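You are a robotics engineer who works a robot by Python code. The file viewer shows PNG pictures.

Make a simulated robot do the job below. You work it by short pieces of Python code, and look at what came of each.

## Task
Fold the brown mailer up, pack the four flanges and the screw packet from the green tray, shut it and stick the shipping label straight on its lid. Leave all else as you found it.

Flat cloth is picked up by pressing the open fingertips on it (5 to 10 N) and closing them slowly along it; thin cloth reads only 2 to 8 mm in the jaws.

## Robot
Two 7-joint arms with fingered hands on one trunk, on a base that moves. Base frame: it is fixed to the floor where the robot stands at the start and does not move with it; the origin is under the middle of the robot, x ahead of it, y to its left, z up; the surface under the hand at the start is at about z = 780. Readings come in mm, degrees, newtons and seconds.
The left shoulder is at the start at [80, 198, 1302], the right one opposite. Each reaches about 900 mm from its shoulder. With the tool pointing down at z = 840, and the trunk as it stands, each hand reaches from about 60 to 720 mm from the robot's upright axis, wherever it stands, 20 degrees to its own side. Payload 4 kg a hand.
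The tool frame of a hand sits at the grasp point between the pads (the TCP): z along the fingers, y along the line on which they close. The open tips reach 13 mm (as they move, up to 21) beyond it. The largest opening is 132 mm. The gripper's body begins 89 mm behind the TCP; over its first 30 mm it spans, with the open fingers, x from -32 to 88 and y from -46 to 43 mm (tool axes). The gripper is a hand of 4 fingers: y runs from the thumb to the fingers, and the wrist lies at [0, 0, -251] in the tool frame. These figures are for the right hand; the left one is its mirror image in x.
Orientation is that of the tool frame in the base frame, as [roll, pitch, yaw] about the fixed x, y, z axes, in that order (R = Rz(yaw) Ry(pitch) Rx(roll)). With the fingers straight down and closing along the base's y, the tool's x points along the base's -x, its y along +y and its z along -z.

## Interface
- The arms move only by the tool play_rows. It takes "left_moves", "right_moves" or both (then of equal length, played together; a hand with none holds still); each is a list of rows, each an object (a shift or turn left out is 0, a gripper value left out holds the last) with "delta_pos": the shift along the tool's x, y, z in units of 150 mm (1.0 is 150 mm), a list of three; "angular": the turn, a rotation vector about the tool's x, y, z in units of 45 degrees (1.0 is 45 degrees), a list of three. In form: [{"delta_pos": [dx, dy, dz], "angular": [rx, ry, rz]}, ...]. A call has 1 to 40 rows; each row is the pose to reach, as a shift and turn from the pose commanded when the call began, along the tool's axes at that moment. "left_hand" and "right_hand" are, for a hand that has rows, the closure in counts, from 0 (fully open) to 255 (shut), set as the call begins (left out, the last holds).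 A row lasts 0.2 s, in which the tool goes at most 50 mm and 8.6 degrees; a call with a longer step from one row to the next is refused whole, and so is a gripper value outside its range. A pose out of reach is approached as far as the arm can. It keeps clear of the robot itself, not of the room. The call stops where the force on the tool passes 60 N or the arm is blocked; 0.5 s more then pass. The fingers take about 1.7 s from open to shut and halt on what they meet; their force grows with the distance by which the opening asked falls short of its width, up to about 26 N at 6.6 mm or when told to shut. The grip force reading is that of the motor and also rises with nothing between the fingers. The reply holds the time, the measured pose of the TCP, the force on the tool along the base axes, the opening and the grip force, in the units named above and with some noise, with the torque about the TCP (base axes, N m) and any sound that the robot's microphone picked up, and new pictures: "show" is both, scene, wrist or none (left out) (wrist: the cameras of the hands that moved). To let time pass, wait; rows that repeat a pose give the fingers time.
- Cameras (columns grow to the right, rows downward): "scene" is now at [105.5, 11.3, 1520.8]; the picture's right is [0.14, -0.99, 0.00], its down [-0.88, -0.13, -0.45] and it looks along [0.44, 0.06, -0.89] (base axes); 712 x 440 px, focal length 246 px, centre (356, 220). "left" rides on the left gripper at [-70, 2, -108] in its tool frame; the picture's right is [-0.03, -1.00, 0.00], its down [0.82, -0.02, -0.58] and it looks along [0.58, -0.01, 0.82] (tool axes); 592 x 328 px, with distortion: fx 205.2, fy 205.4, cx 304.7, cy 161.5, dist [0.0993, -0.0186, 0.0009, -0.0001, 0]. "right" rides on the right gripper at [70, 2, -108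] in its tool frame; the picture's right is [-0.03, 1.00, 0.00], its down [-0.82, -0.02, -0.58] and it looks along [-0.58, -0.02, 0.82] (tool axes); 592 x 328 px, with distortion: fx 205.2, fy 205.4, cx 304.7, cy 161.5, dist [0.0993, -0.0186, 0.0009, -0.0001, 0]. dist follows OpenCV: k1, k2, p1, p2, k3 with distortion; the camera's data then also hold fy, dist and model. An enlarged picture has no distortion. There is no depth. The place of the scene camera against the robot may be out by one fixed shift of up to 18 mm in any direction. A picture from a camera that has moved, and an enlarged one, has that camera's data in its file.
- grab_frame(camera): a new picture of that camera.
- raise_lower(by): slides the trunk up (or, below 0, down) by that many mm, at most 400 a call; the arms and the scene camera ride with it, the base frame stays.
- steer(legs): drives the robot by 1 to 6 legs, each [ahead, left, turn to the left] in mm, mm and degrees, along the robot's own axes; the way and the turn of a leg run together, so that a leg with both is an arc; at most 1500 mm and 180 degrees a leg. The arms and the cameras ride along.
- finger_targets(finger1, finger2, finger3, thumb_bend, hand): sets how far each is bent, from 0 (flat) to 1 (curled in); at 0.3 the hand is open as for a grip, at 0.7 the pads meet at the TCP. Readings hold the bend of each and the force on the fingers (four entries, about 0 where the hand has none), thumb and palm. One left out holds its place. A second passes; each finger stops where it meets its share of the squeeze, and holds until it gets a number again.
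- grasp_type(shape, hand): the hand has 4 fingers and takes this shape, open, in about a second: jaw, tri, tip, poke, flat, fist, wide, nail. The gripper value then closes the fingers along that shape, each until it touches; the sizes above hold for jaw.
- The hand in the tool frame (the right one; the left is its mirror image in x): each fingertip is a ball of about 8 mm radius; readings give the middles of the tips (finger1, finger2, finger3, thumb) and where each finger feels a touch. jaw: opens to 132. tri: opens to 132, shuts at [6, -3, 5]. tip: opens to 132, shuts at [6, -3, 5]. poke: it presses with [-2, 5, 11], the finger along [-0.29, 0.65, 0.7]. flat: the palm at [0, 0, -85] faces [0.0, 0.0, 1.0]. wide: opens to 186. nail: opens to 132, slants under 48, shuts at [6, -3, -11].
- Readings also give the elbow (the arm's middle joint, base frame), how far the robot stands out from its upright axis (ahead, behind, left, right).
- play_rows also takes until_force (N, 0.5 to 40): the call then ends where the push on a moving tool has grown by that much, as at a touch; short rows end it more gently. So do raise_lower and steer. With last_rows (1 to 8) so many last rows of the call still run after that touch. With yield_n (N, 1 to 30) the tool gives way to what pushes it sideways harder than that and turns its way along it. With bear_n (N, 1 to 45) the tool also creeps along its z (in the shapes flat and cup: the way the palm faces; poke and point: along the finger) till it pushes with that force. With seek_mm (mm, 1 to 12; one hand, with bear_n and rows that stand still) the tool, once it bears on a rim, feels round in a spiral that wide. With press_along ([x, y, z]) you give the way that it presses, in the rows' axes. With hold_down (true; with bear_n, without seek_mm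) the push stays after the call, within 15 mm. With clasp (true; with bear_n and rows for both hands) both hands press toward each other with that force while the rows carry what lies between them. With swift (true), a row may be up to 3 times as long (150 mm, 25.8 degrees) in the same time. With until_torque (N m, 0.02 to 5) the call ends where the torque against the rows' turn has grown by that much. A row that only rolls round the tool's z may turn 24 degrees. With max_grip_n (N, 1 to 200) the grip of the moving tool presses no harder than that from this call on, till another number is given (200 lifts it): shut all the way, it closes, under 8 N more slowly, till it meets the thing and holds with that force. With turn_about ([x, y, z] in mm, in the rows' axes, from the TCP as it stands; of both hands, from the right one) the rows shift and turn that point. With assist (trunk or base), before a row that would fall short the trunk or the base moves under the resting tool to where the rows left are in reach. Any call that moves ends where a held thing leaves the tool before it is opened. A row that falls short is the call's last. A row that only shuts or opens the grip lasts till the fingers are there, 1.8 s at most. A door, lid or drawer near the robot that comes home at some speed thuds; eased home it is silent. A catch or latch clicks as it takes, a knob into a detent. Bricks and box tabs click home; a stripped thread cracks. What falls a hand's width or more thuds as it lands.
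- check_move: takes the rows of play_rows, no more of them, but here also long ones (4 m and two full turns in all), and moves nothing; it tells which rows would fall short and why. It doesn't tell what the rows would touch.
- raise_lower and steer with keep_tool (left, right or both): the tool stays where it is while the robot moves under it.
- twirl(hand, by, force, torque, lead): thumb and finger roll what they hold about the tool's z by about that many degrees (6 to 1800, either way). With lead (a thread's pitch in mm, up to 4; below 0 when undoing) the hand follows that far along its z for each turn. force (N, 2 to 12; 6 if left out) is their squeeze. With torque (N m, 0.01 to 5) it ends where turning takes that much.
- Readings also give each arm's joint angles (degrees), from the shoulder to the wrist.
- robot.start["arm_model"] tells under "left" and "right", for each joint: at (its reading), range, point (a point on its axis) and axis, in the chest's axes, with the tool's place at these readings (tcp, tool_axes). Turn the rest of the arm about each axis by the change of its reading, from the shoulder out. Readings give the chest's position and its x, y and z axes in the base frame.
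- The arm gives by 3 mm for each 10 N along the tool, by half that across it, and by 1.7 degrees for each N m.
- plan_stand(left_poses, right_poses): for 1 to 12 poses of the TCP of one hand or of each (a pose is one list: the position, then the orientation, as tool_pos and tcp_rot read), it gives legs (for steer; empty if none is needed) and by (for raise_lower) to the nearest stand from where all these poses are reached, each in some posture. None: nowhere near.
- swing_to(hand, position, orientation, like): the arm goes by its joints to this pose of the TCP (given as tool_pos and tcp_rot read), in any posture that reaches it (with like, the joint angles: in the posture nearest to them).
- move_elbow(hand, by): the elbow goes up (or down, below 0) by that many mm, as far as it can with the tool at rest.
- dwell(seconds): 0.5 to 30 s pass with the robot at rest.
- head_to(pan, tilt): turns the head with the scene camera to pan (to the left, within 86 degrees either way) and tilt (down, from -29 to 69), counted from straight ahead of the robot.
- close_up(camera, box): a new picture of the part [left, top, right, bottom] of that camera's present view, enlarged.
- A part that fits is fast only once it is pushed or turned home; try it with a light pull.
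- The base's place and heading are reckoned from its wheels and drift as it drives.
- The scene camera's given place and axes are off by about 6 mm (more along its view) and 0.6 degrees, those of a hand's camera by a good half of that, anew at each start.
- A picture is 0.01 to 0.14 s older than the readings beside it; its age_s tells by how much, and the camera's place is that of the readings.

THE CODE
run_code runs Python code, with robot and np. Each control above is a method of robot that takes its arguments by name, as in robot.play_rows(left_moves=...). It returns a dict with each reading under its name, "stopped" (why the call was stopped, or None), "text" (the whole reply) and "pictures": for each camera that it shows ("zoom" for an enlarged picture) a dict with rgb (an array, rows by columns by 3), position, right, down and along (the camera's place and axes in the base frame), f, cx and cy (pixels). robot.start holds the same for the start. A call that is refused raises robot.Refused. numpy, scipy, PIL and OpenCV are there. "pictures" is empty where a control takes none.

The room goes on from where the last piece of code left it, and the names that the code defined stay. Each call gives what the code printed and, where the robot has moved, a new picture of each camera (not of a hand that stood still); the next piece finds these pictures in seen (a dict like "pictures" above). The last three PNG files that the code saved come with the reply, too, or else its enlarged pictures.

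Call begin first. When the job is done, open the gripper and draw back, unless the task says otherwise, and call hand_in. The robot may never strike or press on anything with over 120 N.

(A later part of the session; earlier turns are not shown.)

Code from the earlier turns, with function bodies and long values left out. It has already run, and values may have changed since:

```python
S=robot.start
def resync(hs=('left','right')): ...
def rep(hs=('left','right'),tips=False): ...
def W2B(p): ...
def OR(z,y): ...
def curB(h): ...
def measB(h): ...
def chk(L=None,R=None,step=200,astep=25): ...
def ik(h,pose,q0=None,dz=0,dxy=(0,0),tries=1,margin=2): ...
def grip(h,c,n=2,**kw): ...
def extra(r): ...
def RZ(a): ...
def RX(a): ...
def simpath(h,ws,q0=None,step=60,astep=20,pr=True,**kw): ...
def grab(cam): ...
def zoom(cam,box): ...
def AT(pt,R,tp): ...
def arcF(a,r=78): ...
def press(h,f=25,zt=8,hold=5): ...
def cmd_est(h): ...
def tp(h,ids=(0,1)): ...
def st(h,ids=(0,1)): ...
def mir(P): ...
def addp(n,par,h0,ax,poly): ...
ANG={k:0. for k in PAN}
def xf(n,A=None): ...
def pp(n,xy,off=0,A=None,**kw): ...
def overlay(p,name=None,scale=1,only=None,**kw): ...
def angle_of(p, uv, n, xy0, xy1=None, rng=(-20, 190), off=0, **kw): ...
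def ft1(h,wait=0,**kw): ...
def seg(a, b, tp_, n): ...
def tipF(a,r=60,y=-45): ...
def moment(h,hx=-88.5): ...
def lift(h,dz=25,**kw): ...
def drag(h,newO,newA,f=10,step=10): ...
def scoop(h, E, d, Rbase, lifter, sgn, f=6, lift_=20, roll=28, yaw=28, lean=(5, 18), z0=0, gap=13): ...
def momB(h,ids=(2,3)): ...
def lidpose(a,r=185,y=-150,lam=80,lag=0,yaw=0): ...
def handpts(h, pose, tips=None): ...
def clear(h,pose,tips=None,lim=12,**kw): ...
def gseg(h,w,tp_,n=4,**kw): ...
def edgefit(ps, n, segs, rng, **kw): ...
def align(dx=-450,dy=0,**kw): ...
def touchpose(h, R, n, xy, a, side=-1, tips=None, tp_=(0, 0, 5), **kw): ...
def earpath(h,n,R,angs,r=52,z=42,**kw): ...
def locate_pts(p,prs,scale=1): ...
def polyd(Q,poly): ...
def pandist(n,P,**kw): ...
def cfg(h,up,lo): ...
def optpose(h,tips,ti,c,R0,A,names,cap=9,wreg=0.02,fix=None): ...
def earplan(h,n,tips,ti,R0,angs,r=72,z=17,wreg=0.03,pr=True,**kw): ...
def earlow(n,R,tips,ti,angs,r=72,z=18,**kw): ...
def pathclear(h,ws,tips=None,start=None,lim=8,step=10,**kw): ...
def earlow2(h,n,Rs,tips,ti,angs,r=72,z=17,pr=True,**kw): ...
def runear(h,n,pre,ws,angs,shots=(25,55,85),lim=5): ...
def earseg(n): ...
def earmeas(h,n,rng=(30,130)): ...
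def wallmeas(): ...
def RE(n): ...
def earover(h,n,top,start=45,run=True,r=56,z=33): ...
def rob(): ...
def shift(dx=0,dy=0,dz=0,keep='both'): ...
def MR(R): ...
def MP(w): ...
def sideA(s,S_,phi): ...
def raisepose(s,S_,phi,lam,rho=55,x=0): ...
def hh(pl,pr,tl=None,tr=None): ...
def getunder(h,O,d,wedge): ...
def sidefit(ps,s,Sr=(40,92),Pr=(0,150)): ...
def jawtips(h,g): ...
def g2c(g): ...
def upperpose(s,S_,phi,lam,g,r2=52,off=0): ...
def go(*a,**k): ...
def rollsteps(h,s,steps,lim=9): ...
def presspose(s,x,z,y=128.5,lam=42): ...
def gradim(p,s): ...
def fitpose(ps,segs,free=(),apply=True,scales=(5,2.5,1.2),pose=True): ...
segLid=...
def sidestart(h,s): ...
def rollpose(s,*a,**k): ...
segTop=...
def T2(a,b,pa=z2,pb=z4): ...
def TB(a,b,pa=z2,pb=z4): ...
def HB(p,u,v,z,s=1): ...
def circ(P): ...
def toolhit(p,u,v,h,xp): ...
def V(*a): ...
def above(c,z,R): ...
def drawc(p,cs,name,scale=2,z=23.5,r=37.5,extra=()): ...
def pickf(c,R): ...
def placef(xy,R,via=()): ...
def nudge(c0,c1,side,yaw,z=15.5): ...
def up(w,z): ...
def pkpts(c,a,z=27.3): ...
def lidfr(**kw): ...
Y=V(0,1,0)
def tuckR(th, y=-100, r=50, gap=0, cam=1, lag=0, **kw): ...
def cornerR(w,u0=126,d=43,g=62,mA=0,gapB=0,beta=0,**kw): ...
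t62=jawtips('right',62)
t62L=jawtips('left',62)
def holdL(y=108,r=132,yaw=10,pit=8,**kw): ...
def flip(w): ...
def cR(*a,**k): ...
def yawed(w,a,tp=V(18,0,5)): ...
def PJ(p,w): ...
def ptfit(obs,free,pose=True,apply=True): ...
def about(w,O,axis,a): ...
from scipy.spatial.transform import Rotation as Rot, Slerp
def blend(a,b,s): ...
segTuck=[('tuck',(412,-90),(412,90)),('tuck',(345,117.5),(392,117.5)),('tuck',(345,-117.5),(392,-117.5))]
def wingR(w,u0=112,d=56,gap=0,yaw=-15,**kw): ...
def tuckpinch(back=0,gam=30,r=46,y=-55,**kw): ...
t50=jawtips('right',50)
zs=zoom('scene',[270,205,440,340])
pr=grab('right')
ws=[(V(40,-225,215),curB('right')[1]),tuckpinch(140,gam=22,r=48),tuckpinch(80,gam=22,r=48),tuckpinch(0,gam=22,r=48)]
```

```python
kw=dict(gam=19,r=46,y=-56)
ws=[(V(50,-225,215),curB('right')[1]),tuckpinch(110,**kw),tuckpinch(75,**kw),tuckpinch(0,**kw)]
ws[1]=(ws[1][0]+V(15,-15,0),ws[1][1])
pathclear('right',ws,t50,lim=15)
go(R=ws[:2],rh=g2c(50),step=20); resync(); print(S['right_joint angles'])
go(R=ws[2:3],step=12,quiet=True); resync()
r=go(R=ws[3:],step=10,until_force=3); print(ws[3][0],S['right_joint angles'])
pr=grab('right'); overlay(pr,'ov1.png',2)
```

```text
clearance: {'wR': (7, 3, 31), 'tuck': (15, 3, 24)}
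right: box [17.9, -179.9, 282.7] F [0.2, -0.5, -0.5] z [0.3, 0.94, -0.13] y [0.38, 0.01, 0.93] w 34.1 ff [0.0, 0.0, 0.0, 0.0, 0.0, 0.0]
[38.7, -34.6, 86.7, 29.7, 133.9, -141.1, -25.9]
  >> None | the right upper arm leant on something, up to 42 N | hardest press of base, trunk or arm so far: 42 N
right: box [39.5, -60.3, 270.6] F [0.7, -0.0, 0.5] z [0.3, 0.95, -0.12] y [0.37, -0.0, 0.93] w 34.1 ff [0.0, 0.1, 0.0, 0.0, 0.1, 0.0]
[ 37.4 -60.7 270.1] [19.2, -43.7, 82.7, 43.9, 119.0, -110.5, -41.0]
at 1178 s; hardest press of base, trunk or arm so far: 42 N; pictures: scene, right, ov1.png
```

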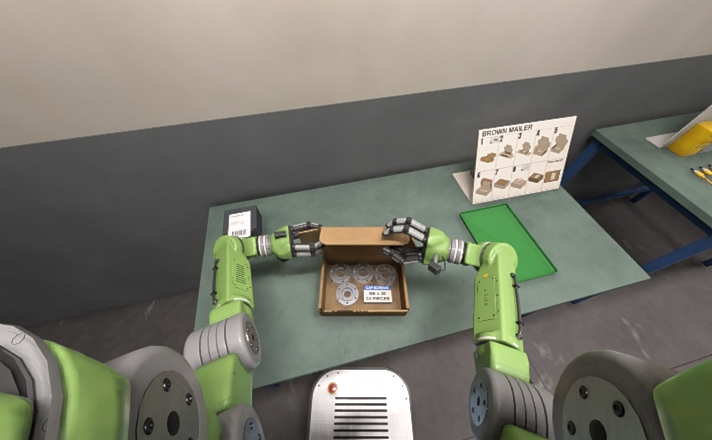

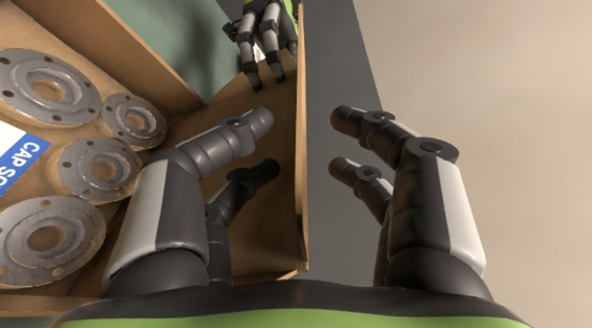

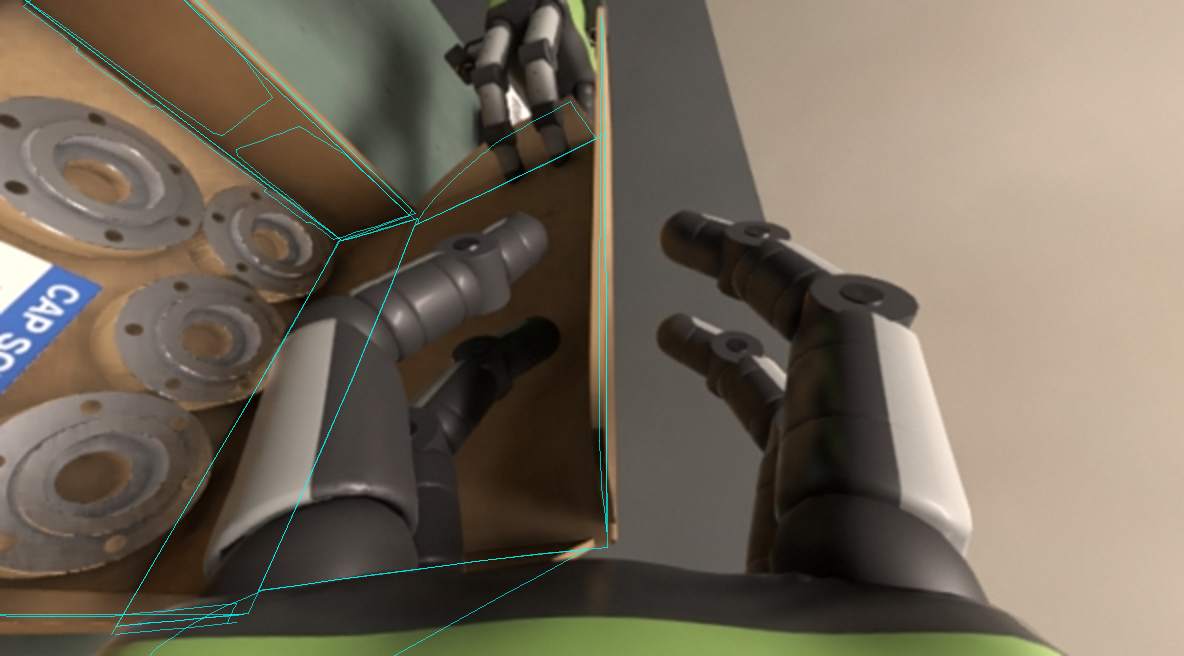

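```python
print(r['text'][-1500:])
print(W2B(np.array(S['right_elbow'])), rob())
```

```text
eft_tcp_rot: [154.6, -83.5, -50.2]
left_ft_force: [0.6, -0.4, 0.4]
left_wrist_torque: [0.05, -0.11, -0.07]
left_grip_width: 2.7
left_finger_force: 26.2
left_shape: jaw
left_bend: [0.72, 0.7, 0.72, 0.68]
left_finger forces: [22.6, 24.5, 23.7, 0.0, 24.7, 0.0]
left_fingertips: [[-18.5, 3.2, 3.5], [18.0, 8.3, 3.9], [18.3, -5.5, 4.9], [-18.9, -7.6, 3.9]]
left_touch: [[-18.1, 0.0, 4.2], [19.3, 3.7, 5.6], [17.4, 0.0, 3.1], [-18.3, -4.1, 3.1]]
left_joint angles: [24.0, -12.2, 59.6, 25.4, 123.1, -121.4, -153.9]
left_elbow: [140.5, 307.7, 1135.1]
right_tool_pos: [419.6, 4.9, 1050.6]
right_tcp_rot: [97.2, -20.3, 160.5]
right_ft_force: [0.7, 0.0, 0.5]
right_wrist_torque: [0.01, 0.06, 0.01]
right_grip_width: 34.1
right_finger_force: 0.1
right_shape: jaw
right_bend: [0.6, 0.6, 0.6, 0.6]
right_finger forces: [0.0, 0.1, 0.0, 0.0, 0.1, 0.0]
right_fingertips: [[17.8, 24.9, 5.4], [-17.4, 25.0, 3.9], [-19.2, -25.8, 3.8], [19.1, -24.7, 5.1]]
right_joint angles: [19.2, -43.7, 82.7, 43.9, 119.0, -110.5, -41.0]
right_elbow: [63.9, -136.1, 1153.0]
right joints allow a turn about the tool's z of: [0.0, -140.0]
the right upper arm leant on something, up to 42 N
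trunk travel left (down, up): [-796.0, 44.0]
robot x, y, heading: [-34.8, 64.0, 0.5]
stands out: [544.0, 275.0, 415.0, 357.0]
chest position: [-34.4, 63.5, 1384.5]
chest axes: [[0.9999, 0.0106, -0.0017], [-0.0106, 0.9999, -0.0002], [0.0017, 0.0002, 1.0]]
head pan, tilt: [0.0, 55.0]
hardest press of base, trunk or arm so far: 42 N
stops so far: 2
[-318.  -196.7  373. ] ([-414.1, 4.6], np.float64(-0.2), 1384)
at 1178 s; hardest press of base, trunk or arm so far: 42 N; pictures: none, as the robot has not moved
```

```python
def rotbase(w,a,d):
    # pose as seen after the base shifts by d and turns by a (returned for the present base)
    c=V(*rob()[0],0); Q=RZ(-a); return (c+Q@(w[0]-c-V(d[0],d[1],0)),Q@w[1])
wl=MP(wingR(0,gap=14,yaw=-20)); wl2=MP(wingR(0,d=105,gap=22,yaw=-25))
for a,d in ((0,(0,0)),(0,(-40,0)),(0,(-20,50)),(-6,(-15,40)),(-6,(-25,50)),(0,(-30,70))):
    print(a,d,[ (round(ik(h,rotbase(w,a,d))[0],1),ik(h,rotbase(w,a,d))[1].round(0)[[1,3,5]].tolist()) for h,w in (('right',curB('right')),('left',curB('left')),('left',wl),('left',wl2))])
```

```text
0 (0, 0) [(np.float64(0.0), [-44.0, 44.0, -110.0]), (np.float64(0.0), [-12.0, 25.0, -122.0]), (np.float64(0.0), [11.0, 4.0, -125.0]), (np.float64(0.0), [17.0, 4.0, -125.0])]
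0 (-40, 0) [(np.float64(0.0), [-33.0, 38.0, -108.0]), (np.float64(0.0), [0.0, 21.0, -118.0]), (np.float64(0.0), [28.0, 4.0, -121.0]), (np.float64(0.0), [35.0, 6.0, -121.0])]
0 (-20, 50) [(np.float64(0.0), [-33.0, 36.0, -120.0]), (np.float64(0.0), [-11.0, 26.0, -111.0]), (np.float64(0.0), [9.0, 4.0, -115.0]), (np.float64(0.0), [12.0, 4.0, -116.0])]
-6 (-15, 40) [(np.float64(0.0), [-31.0, 36.0, -115.0]), (np.float64(0.0), [-16.0, 28.0, -116.0]), (np.float64(0.0), [4.0, 4.0, -120.0]), (np.float64(0.0), [8.0, 4.0, -122.0])]
-6 (-25, 50) [(np.float64(0.0), [-27.0, 34.0, -116.0]), (np.float64(0.0), [-14.0, 28.0, -113.0]), (np.float64(0.0), [6.0, 4.0, -118.0]), (np.float64(0.0), [9.0, 4.0, -119.0])]
0 (-30, 70) [(np.float64(0.0), [-28.0, 33.0, -123.0]), (np.float64(0.0), [-9.0, 26.0, -106.0]), (np.float64(0.0), [10.0, 4.0, -112.0]), (np.float64(0.0), [12.0, 4.0, -113.0])]
at 1178 s; hardest press of base, trunk or arm so far: 42 N; pictures: none, as the robot has not moved
```

```python
shift(-30,70,0,keep='both'); resync(); rep(); print(rob(),S['left_joint angles'],S['right_joint angles'])
r=robot.dwell(seconds=0.6); print([l for l in r['text'].split('\n') if 'lean' in l or 'press' in l])
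zs=zoom('scene',[290,205,470,350]); pr=grab('right'); fitpose([zs,pr],segTop,apply=True,scales=(5,2.5,1.2)); fitpose([zs,pr],segLid[3:]+segTuck,free=('lid','tuck'),pose=False,apply=True); resync()
overlay(zs,'ov2.png',2); overlay(pr,'ov1.png',2); print(tuckpinch(0,**kw)[0],measB('right')[0])
```

```text
None the right upper arm leant on something, up to 32 N | hardest press of base, trunk or arm so far: 42 N
([-445.7, 74.0], np.float64(-0.0), 1384)
left: box [83.6, 120.4, 202.3] F [0.9, 1.2, 0.3] z [0.23, -0.97, -0.1] y [-0.97, -0.24, 0.05] w 3.0 ff [23.0, 24.7, 24.4, 0.1, 24.2, 0.1]
right: box [38.7, -59.9, 269.8] F [-0.2, 0.0, -0.5] z [0.3, 0.95, -0.12] y [0.37, -0.0, 0.93] w 34.1 ff [0.0, 0.0, 0.0, 0.0, 0.1, 0.0]
([-445.7, 74.0], np.float64(-0.0), 1384) [13.2, -10.1, 56.1, 28.0, 118.5, -106.5, -159.5] [28.0, -27.9, 77.4, 33.3, 124.9, -123.3, -35.1]
['hardest press of base, trunk or arm so far: 42 N']
fit [-0.5  2.   0.8] {} 16.35
fit [0. 0. 0.] {'lid': np.float64(5.8), 'tuck': np.float64(68.9)} 21.73
[ 41.5 -60.7 268.1] [ 38.3 -62.5 269.8]
at 1181 s; hardest press of base, trunk or arm so far: 42 N; pictures: scene, ov2.png, ov1.png
```

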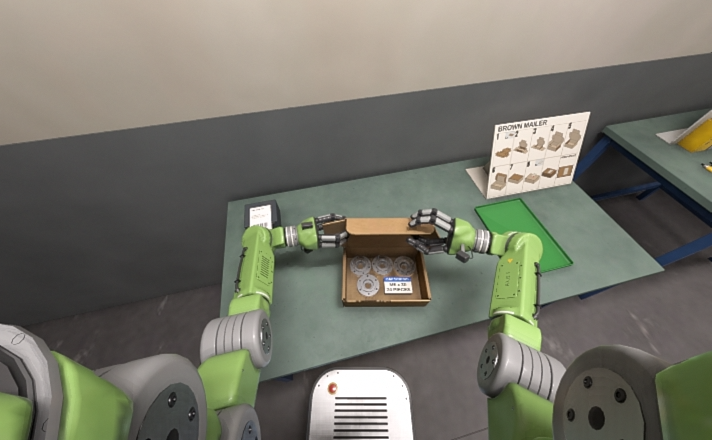

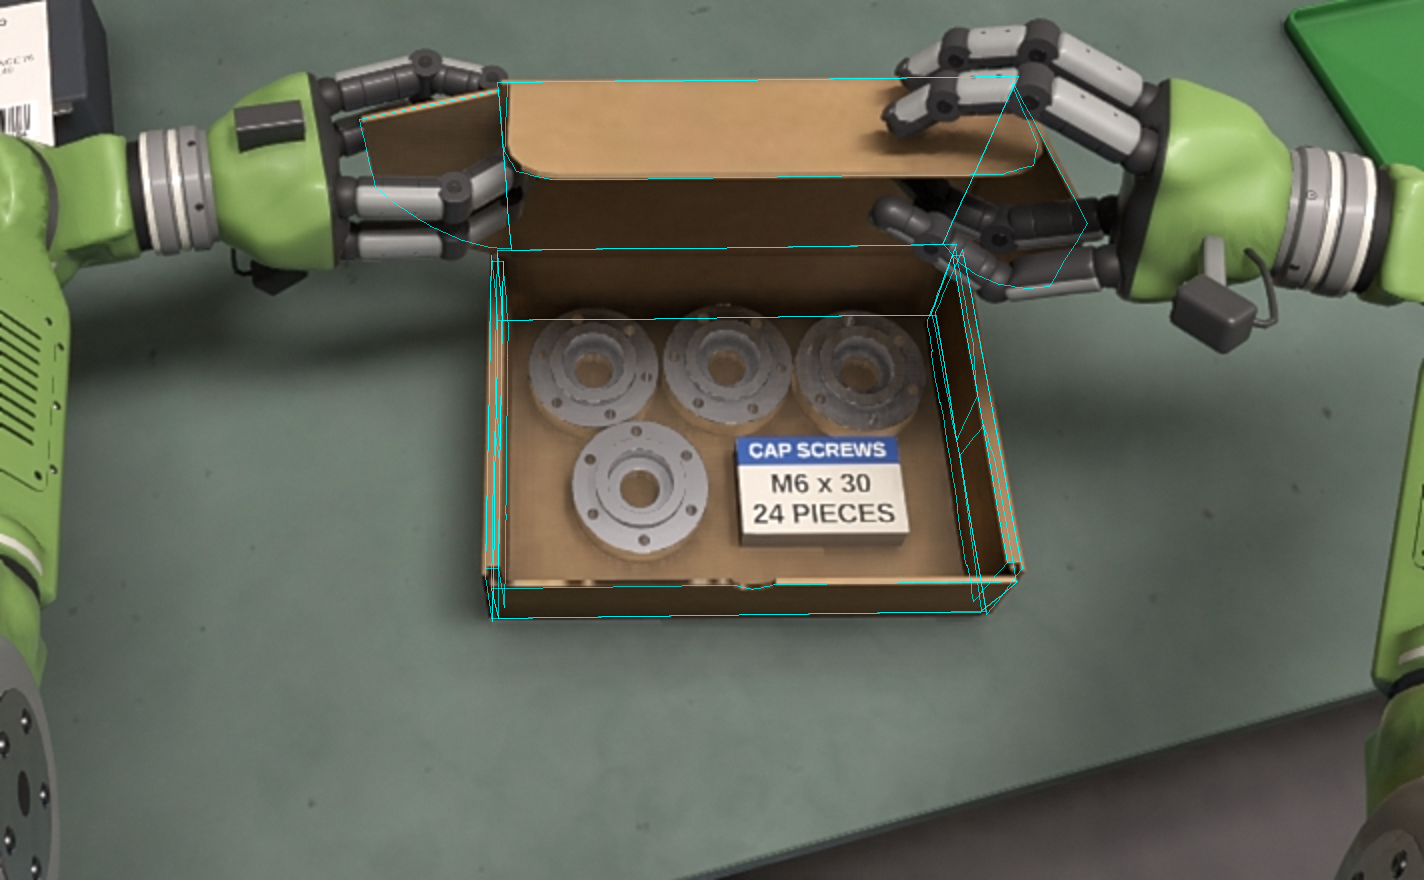

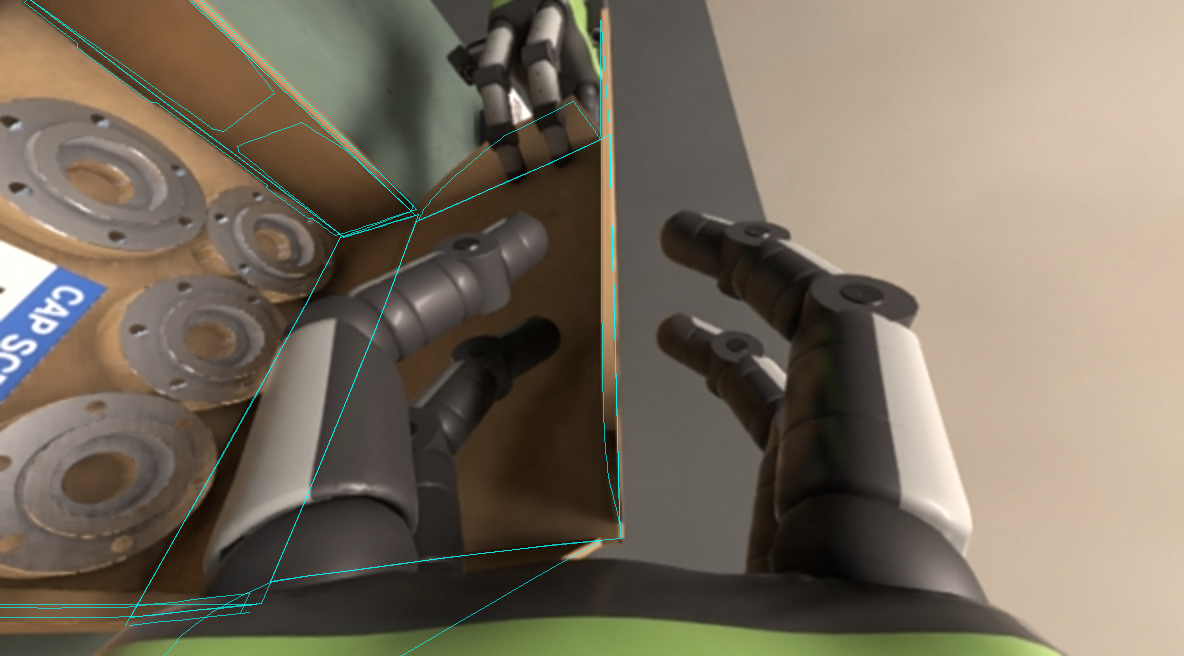

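```python
def jscan(h,ws,step=25,astep=8):
    q=np.array(S[h+'_joint angles'],float); a=curB(h); lo=q.copy(); hi=q.copy(); emax=0
    for b in ws:
        n=int(max(1,np.ceil(np.linalg.norm(b[0]-a[0])/step),np.ceil(np.degrees(Rot.from_matrix(a[1].T@b[1]).magnitude())/astep)))
        for i in range(1,n+1):
            e,q=ik(h,blend(a,b,i/n),q0=q); lo=np.minimum(lo,q); hi=np.maximum(hi,q); emax=max(emax,e)
        a=b
    return lo,hi,emax
def sgo(L=None,R=None,j2=-35,**k):
    for h,ws in (('left',L),('right',R)):
        if ws:
            lo,hi,e=jscan(h,ws)
            if lo[1]<j2 and lo[1]<S[h+'_joint angles'][1]-1: raise RuntimeError(f'{h} j2 would reach {lo[1]:.0f}')
    r=go(L=L,R=R,**k)
    if 'leant' in r['text']: raise RuntimeError('leant')
    return r
grip('right',255,n=4,max_grip_n=200); rep()
grip('left',g2c(55),n=3); resync(); rep()
p,R=curB('left')
sgo(L=[(p+V(0,50,0),R),(p+V(0,105,0),R)],step=15); resync()
wsL=[MP(wingR(0,d=110,gap=20,yaw=-22)),MP(wingR(0,gap=14,yaw=-18))]
tcL=jawtips('left',16)
pathclear('left',wsL,tcL,lim=20); print(jscan('left',wsL)); chk(L=wsL+[MP(wingR(w,yaw=-16)) for w in (0,50,104)],step=50)
```

```text
>> None | hardest press of base, trunk or arm so far: 42 N
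left: box [85.6, 117.2, 202.3] F [-1.1, -0.6, 0.6] z [0.22, -0.97, -0.1] y [-0.97, -0.22, 0.05] w 3.0 ff [23.8, 25.4, 24.1, 0.0, 24.1, 0.1]
right: box [37.2, -61.6, 270.6] F [0.6, 1.5, -0.2] z [0.31, 0.94, -0.12] y [0.37, -0.01, 0.93] w 0.1 ff [25.1, 22.1, 22.8, 0.0, 24.8, 0.0]
  >> None | hardest press of base, trunk or arm so far: 42 N
left: box [85.7, 117.3, 202.6] F [-0.3, 0.2, 0.5] z [0.22, -0.97, -0.1] y [-0.97, -0.22, 0.05] w 38.9 ff [0.1, 0.0, 0.0, 0.0, 0.0, 0.0]
right: box [36.9, -62.1, 270.7] F [0.7, 0.7, -0.4] z [0.31, 0.94, -0.11] y [0.37, -0.01, 0.93] w 0.1 ff [26.0, 21.5, 22.8, 0.0, 25.3, 0.1]
  >> None | hardest press of base, trunk or arm so far: 42 N
left: box [85.0, 222.1, 202.4] F [-0.4, 0.8, -0.3] z [0.22, -0.97, -0.1] y [-0.97, -0.23, 0.05] w 38.9 ff [0.0, 0.0, 0.0, 0.1, 0.0, 0.0]
  clearance: {'wL': (9, 1, 4)}
(array([  21.2,    0.7,   38.6,    4. ,  124.4, -125.4, -152.8]), array([  27.5,   16.7,   49.7,   21.4,  127.4, -112.9,  -84.2]), np.float64(4.649313237028436e-05))
every row is in reach
left fingertips at the last pose, as now bent (base frame): [[407.0, 185.0, 996.0], [441.0, 196.0, 998.0], [444.0, 196.0, 944.0], [408.0, 185.0, 942.0]]
at 1188 s; hardest press of base, trunk or arm so far: 42 N; pictures: scene, right, left
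```

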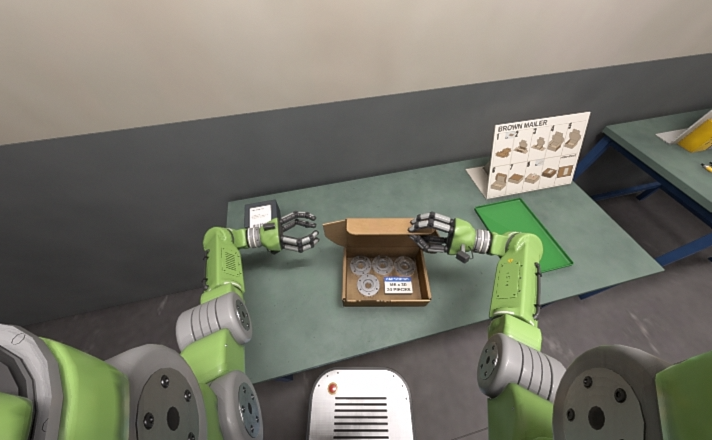

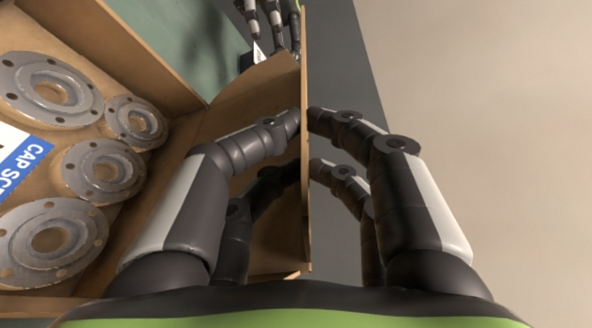

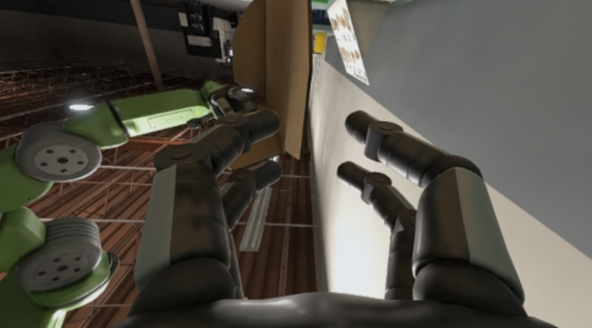

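```python
sgo(L=wsL[:1],lh=255,step=20,hold=2); resync(); sgo(L=wsL[1:],step=12); resync()
sgo(L=[MP(wingR(w,yaw=-16)) for w in (0,10,20)],step=6,hold=1); rep(('right',))
sgo(L=[MP(wingR(w,yaw=-16)) for w in (28,35)],step=6,hold=1); rep(('right',))
zs=zoom('scene',[290,205,470,350]); overlay(zs,'ov2.png',2,wL=35)
```

```text
>> None | hardest press of base, trunk or arm so far: 42 N
left: box [132.8, 244.5, 193.2] F [-0.5, -0.7, 0.4] z [0.38, -0.93, 0.02] y [-0.04, 0.0, 1.0] w 0.0 ff [0.0, 0.0, 0.0, 0.1, 0.1, 0.1]
  >> None | hardest press of base, trunk or arm so far: 42 N
left: box [129.0, 186.2, 191.8] F [0.3, 0.3, 0.1] z [0.31, -0.95, 0.01] y [-0.04, -0.0, 1.0] w 0.0 ff [0.0, 0.1, 0.0, 0.0, 0.0, 0.1]
  >> None | hardest press of base, trunk or arm so far: 42 N
left: box [95.5, 187.6, 192.7] F [2.2, 0.3, 0.9] z [0.28, -0.96, 0.01] y [-0.04, -0.0, 1.0] w 0.0 ff [0.8, 0.0, 0.0, 0.1, 0.0, 0.0]
right: box [36.7, -62.0, 270.9] F [-1.0, 0.5, 0.1] z [0.32, 0.94, -0.11] y [0.37, -0.01, 0.93] w 0.1 ff [29.9, 20.0, 21.8, 0.1, 28.6, 0.1]
  >> None | hardest press of base, trunk or arm so far: 42 N
left: box [81.8, 183.9, 193.1] F [3.7, 0.9, 0.7] z [0.28, -0.96, 0.01] y [-0.04, -0.0, 1.0] w 0.0 ff [0.1, 0.1, 0.0, 0.0, 0.1, 0.0]
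right: box [36.7, -61.4, 269.1] F [-0.9, -0.4, 0.6] z [0.31, 0.94, -0.11] y [0.37, -0.01, 0.93] w 0.1 ff [30.7, 19.9, 21.2, 0.1, 30.0, 0.0]
at 1196 s; hardest press of base, trunk or arm so far: 42 N; pictures: scene, left, ov2.png
```

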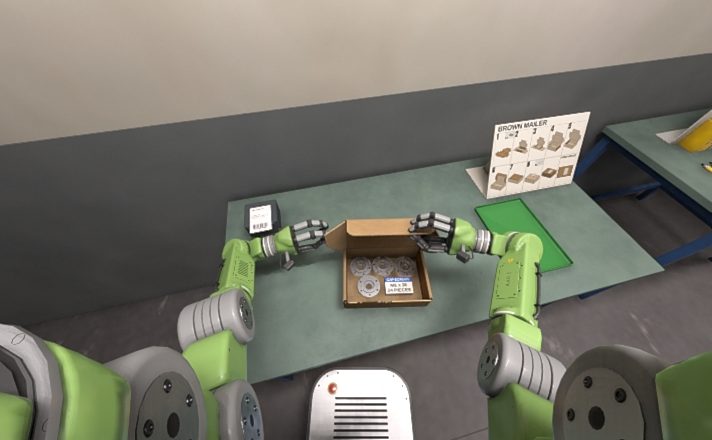

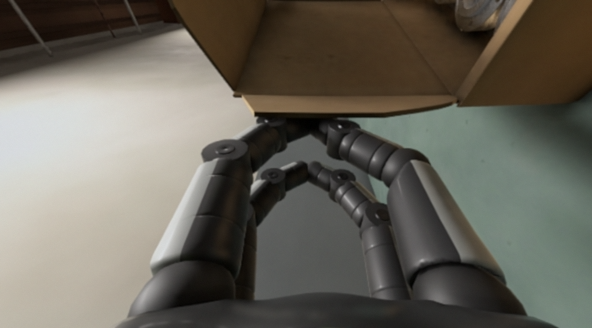

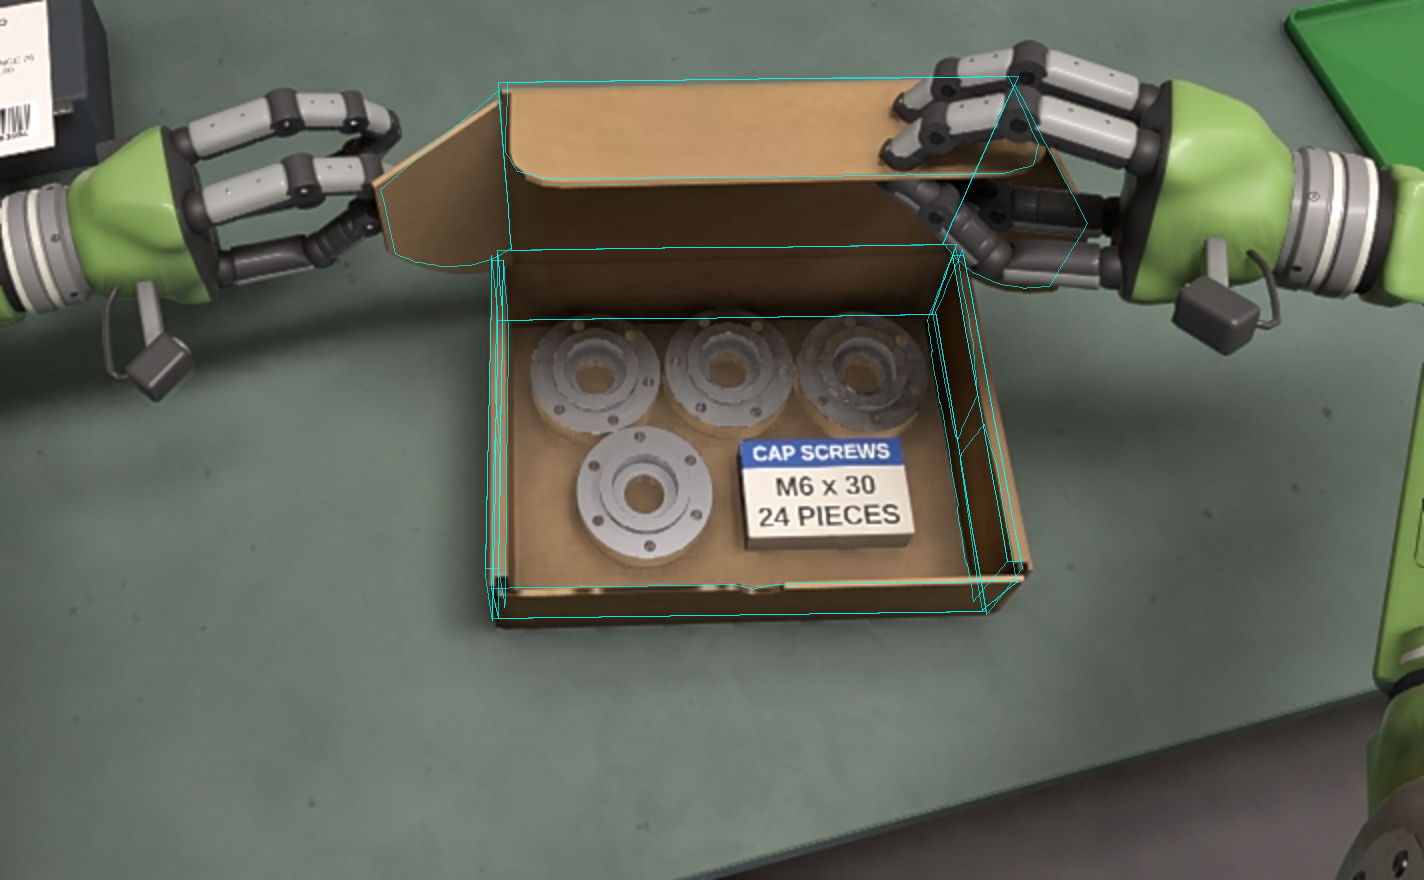

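```python
_extra=extra
def extra(r):
    s=_extra(r); return ' | '.join(x for x in s.split(' | ') if 'hardest press' not in x)
fitpose([zs],segTop,apply=True,scales=(3,2,1.2)); resync()
sgo(L=[MP(wingR(w,yaw=-16)) for w in (40,50,60,75)],step=7,hold=1)
sgo(L=[MP(wingR(w,d=54,yaw=-16)) for w in (85,95,105)],step=7,hold=1); rep(('right',))
zs=zoom('scene',[290,205,470,350]); overlay(zs,'ov1.png',2,wL=105)
sgo(L=[MP(wingR(w,yaw=-16)) for w in (90,75,60)]+[MP(wingR(55,gap=20,yaw=-16))],step=10,hold=1)
zs=zoom('scene',[290,205,470,350]); overlay(zs,'ov2.png',2,wL=65)
```

```text
fit [-2.4 -1.6  1.1] {} 11.01
left: box [51.7, 156.7, 190.2] F [1.6, 2.8, 0.4] z [0.27, -0.96, 0.01] y [-0.04, 0.0, 1.0] w 0.0 ff [0.0, 0.0, 0.0, 0.0, 0.0, 0.0]
left: box [49.1, 128.1, 190.5] F [0.6, 1.6, -0.1] z [0.27, -0.96, 0.01] y [-0.04, 0.0, 1.0] w 0.0 ff [0.0, 0.0, 0.1, 0.0, 0.1, 0.0]
right: box [38.1, -60.9, 269.4] F [-0.2, -1.3, -0.5] z [0.33, 0.94, -0.12] y [0.37, -0.02, 0.93] w 0.1 ff [31.6, 19.0, 20.8, 0.0, 30.6, 0.0]
left: box [74.8, 188.3, 190.9] F [-0.2, 0.8, 0.4] z [0.27, -0.96, 0.01] y [-0.04, 0.0, 1.0] w 0.0 ff [0.0, 0.0, 0.0, 0.0, 0.1, 0.0]
at 1202 s; hardest press of base, trunk or arm so far: 42 N; pictures: scene, left, ov1.png, ov2.png
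```

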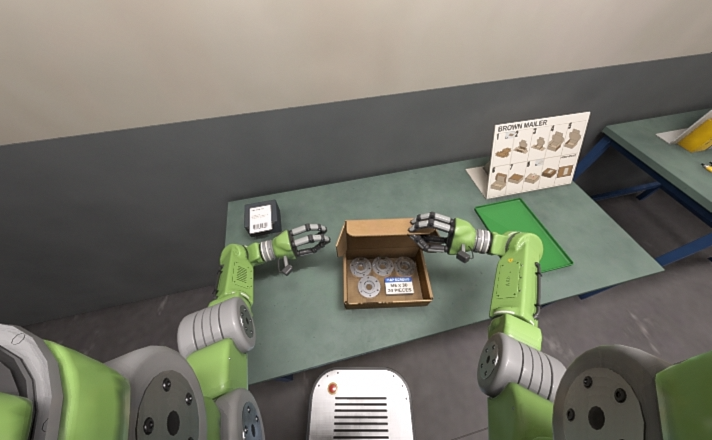

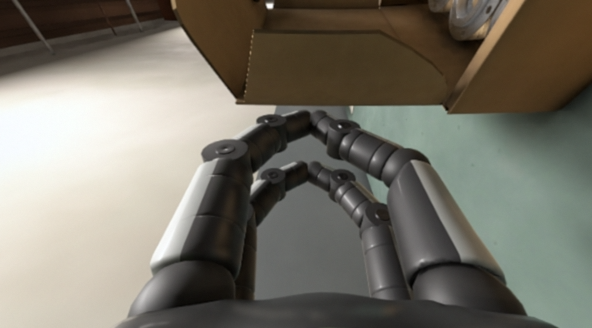

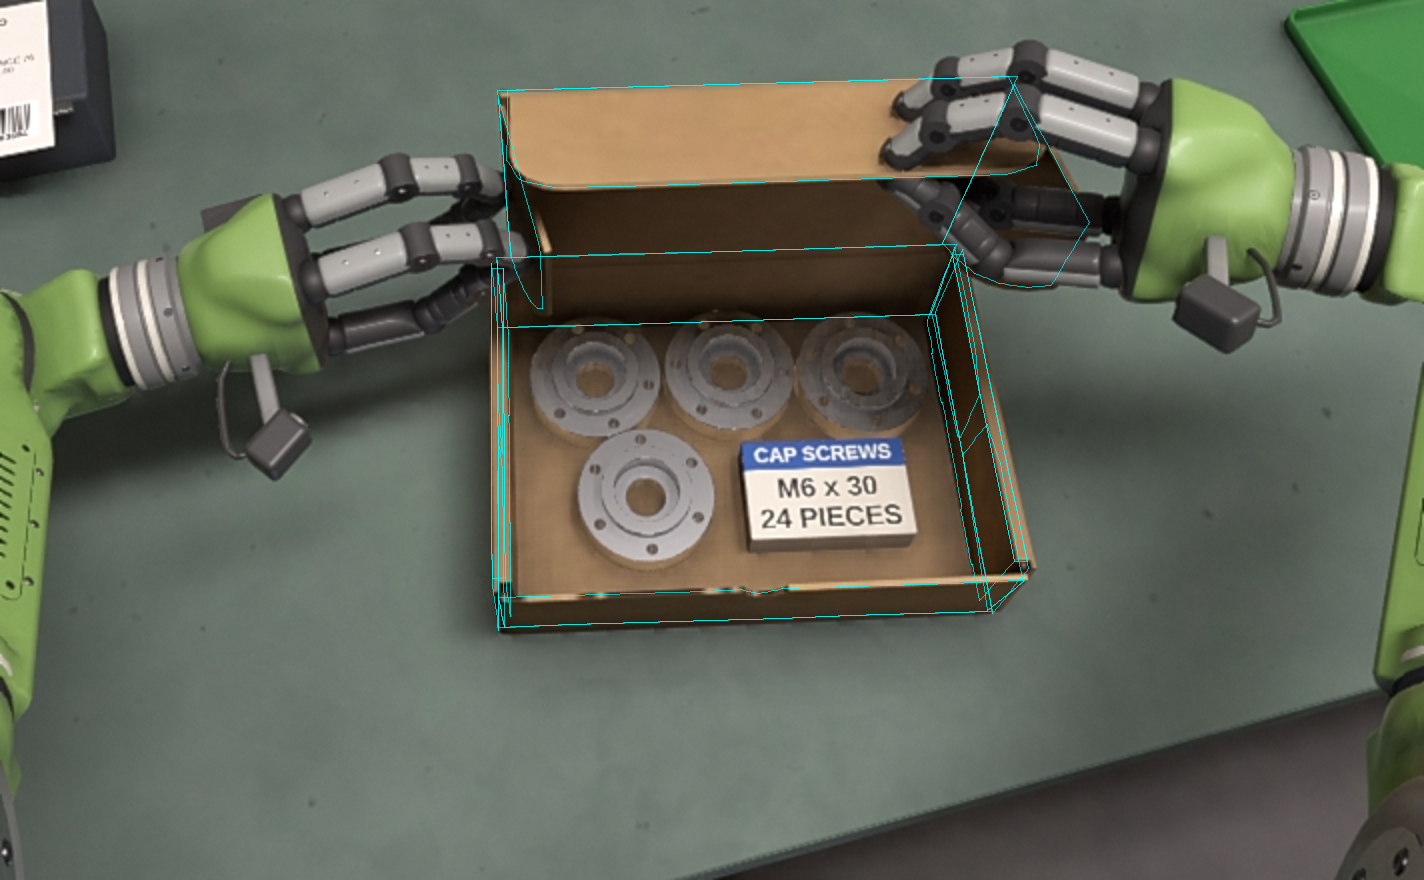

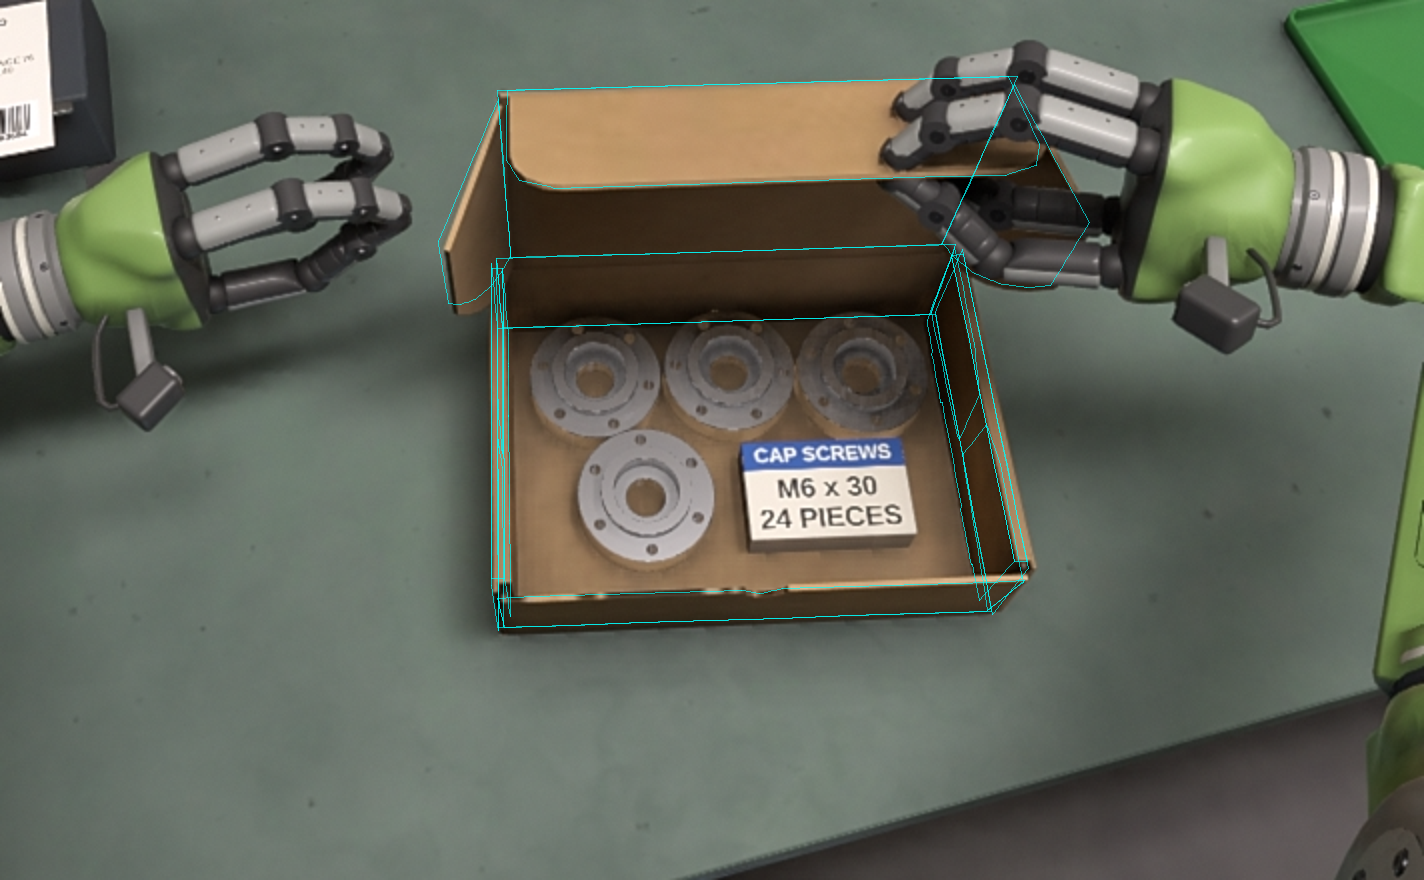

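```python
ANG['wL']=67
grip('right',g2c(46),n=3); resync()
p,R=curB('right')
ws=[(p+V(-3,-40,2),R),(p+V(-5,-85,4),R),(p+V(0,-150,4),R)]
print(jscan('right',ws)[0]); pathclear('right',ws,jawtips('right',46),lim=15)
sgo(R=ws,step=12); resync()
zs=zoom('scene',[290,205,470,350]); pr=grab('right'); pl=grab('left')
fitpose([zs,pr,pl],segTop,apply=True,scales=(3,2,1.2)); fitpose([zs,pr,pl],segLid[3:]+segTuck,free=('lid','tuck','wL','wR'),pose=False,apply=True); resync()
overlay(zs,'ov2.png',2); overlay(pr,'ov1.png',2); print(rob())
```

```text
[  28.1  -28.2   64.4   12.   125.  -151.   -34.9]
  clearance: {'tuck': (11, 0, 36), 'wR': (-2, 1, 29)}
right: box [39.0, -210.9, 273.8] F [0.1, -0.9, 0.3] z [0.33, 0.94, -0.12] y [0.37, -0.01, 0.93] w 29.3 ff [0.1, 0.2, 0.1, 0.0, 0.0, 0.0]
fit [-0.9 -0.9  0.8] {} 20.29
fit [0. 0. 0.] {'lid': np.float64(6.0), 'tuck': np.float64(64.1), 'wL': np.float64(67.7), 'wR': np.float64(53.7)} 24.48
([-438.0, 95.0], np.float64(-2.7), 1384)
at 1208 s; hardest press of base, trunk or arm so far: 42 N; pictures: scene, right, ov2.png, ov1.png
```

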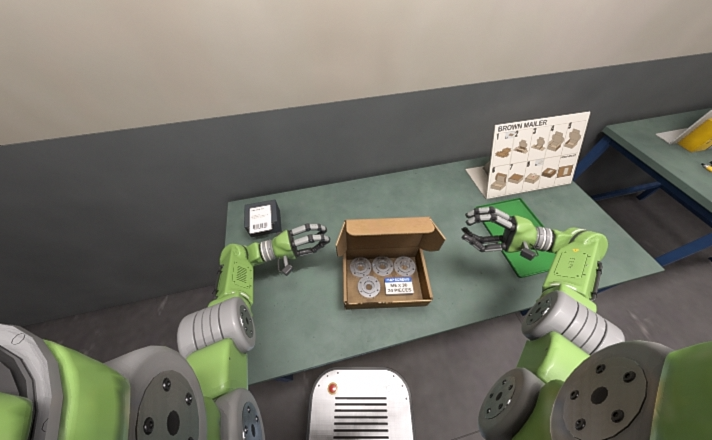

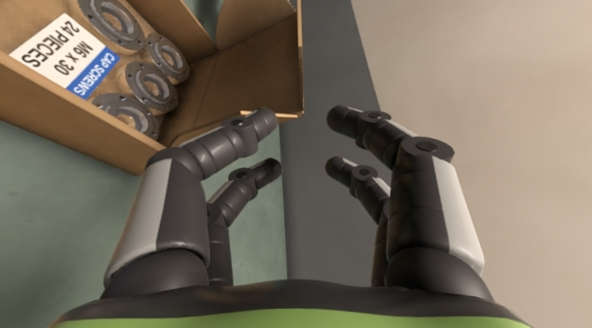

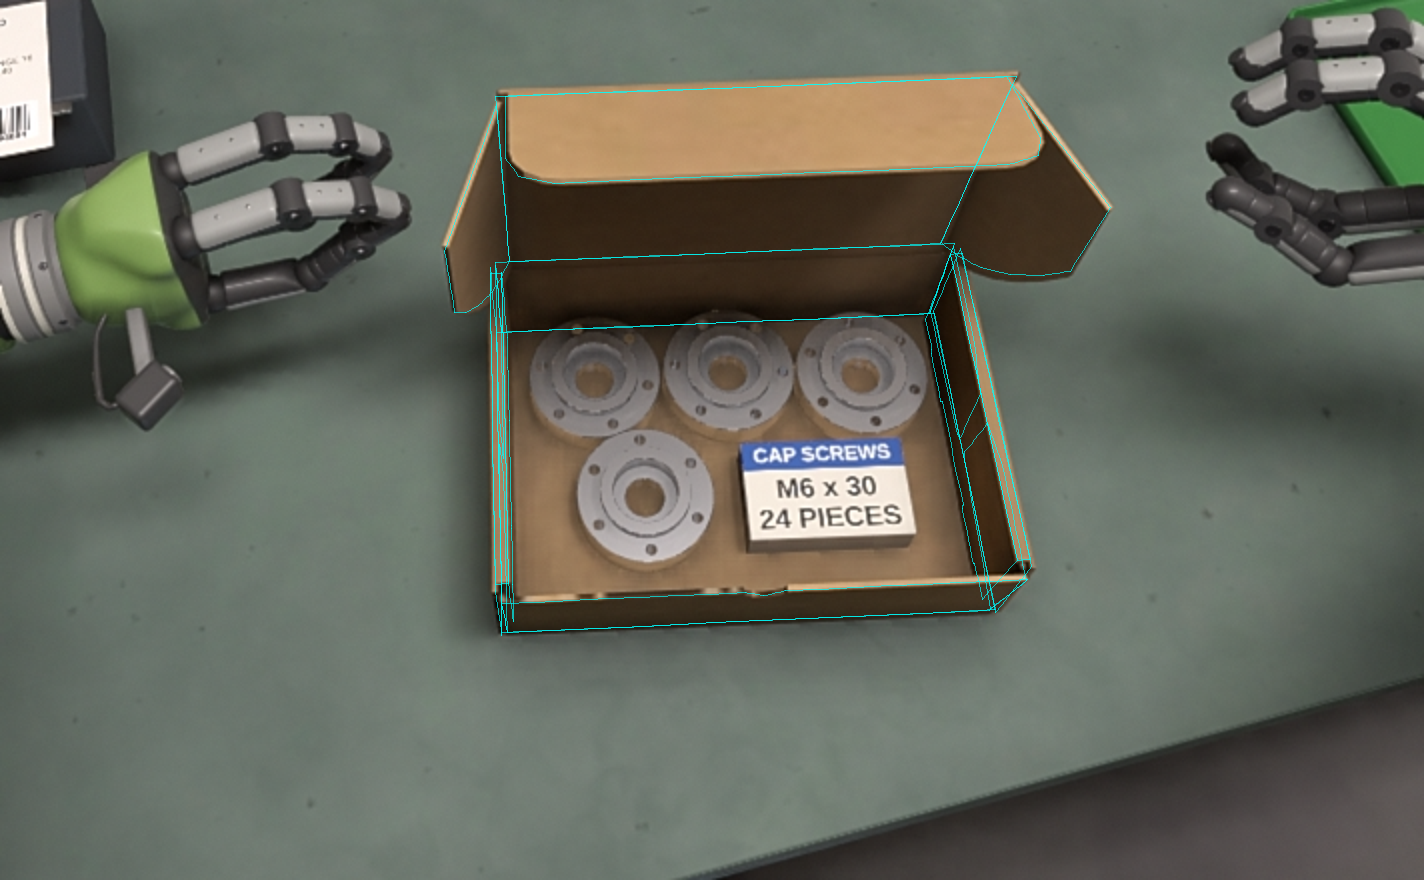

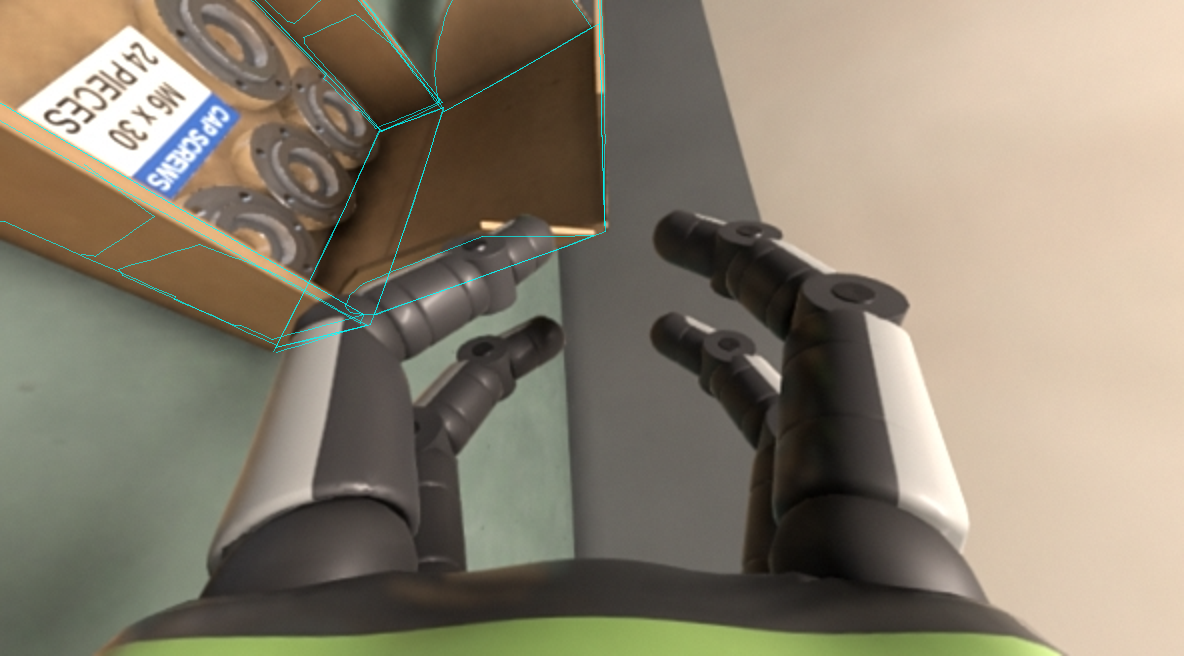

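```python
def scanq(h,ws,q,a=0,d=(0,0),dz=0):
    out=[]; 
    for w in ws:
        e,q=ik(h,rotbase(w,a,d),q0=q,dz=dz); out.append((round(float(e),1),q.round(0).astype(int).tolist()))
    return out
q0=np.array([-10,-10,70,40,55,-135,20.])
for X in (-470,-500):
  for dz in (0,40):
    for bs in ((15,30,45,55,62),(30,45,60,70,75)):
        ws=[cR(96,lid=l,beta=b,u0=128) for l,b in zip((5,18,30,42,55),bs)]
        o=scanq('right',ws,q0,2.7,(X+438,-95),dz)
        print(X,dz,bs,[(e,q[1],q[3],q[5],q[6]) for e,q in o])
for l,b in zip((5,18,30,42,55),(30,45,60,70,75)): 
    w=cR(96,lid=l,beta=b,u0=128); print(l,w[0].round(0),w[1][:,2].round(2),clear('right',w,t62,lim=15,wR=96,lid=l),hh(MP(w),w,t62L,t62))
```

```text
-470 0 (15, 30, 45, 55, 62) [(0.0, 8, 27, -136, 26), (0.0, -6, 38, -132, 16), (0.0, -12, 41, -129, 3), (0.0, -16, 46, -126, -10), (0.0, -20, 51, -122, -27)]
-470 0 (30, 45, 60, 70, 75) [(0.0, 19, 17, -138, 23), (0.0, 7, 23, -137, 13), (0.0, 4, 24, -138, 2), (0.0, 1, 26, -138, -10), (0.0, -4, 34, -134, -24)]
-470 40 (15, 30, 45, 55, 62) [(0.0, 8, 30, -129, 20), (0.0, -5, 40, -126, 10), (0.0, -9, 43, -123, -3), (0.0, -13, 46, -121, -17), (0.0, -15, 49, -117, -33)]
-470 40 (30, 45, 60, 70, 75) [(0.0, 20, 21, -132, 17), (0.0, 9, 26, -131, 7), (0.0, 8, 26, -132, -5), (0.0, 6, 28, -132, -17), (0.0, 1, 35, -129, -32)]
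-500 0 (15, 30, 45, 55, 62) [(0.0, 18, 25, -133, 23), (0.0, 3, 35, -130, 14), (0.0, -3, 38, -128, 2), (0.0, -7, 43, -125, -11), (0.0, -11, 48, -120, -27)]
-500 0 (30, 45, 60, 70, 75) [(0.0, 30, 16, -135, 20), (0.0, 17, 22, -135, 12), (0.0, 14, 23, -135, 0), (0.0, 11, 25, -136, -11), (0.0, 5, 33, -132, -25)]
-500 40 (15, 30, 45, 55, 62) [(0.0, 19, 27, -126, 18), (0.0, 5, 36, -124, 9), (0.0, 0, 39, -122, -4), (0.0, -4, 42, -119, -18), (0.0, -7, 46, -115, -34)]
-500 40 (30, 45, 60, 70, 75) [(0.0, 33, 19, -128, 13), (0.0, 20, 25, -129, 5), (0.0, 18, 25, -130, -7), (0.0, 17, 26, -130, -20), (0.0, 11, 33, -127, -33)]
5 [  82. -127.  203.] [-0.2  0.4 -0.9] {'lid': (0, 0), 'wR': (0, 36)} 172
18 [  55. -125.  193.] [-0.2  0.6 -0.8] {'lid': (0, 0), 'wR': (0, 36)} 175
30 [  33. -123.  178.] [-0.2  0.8 -0.6] {'lid': (0, 0), 'wR': (0, 36)} 175
42 [  14. -121.  161.] [-0.2  0.8 -0.6] {'lid': (0, 0), 'wR': (0, 36)} 175
55 [  -2. -120.  140.] [-0.1  0.8 -0.5] {'lid': (0, 0), 'wR': (0, 36)} 175
at 1208 s; hardest press of base, trunk or arm so far: 42 N; pictures: none, as the robot has not moved
```

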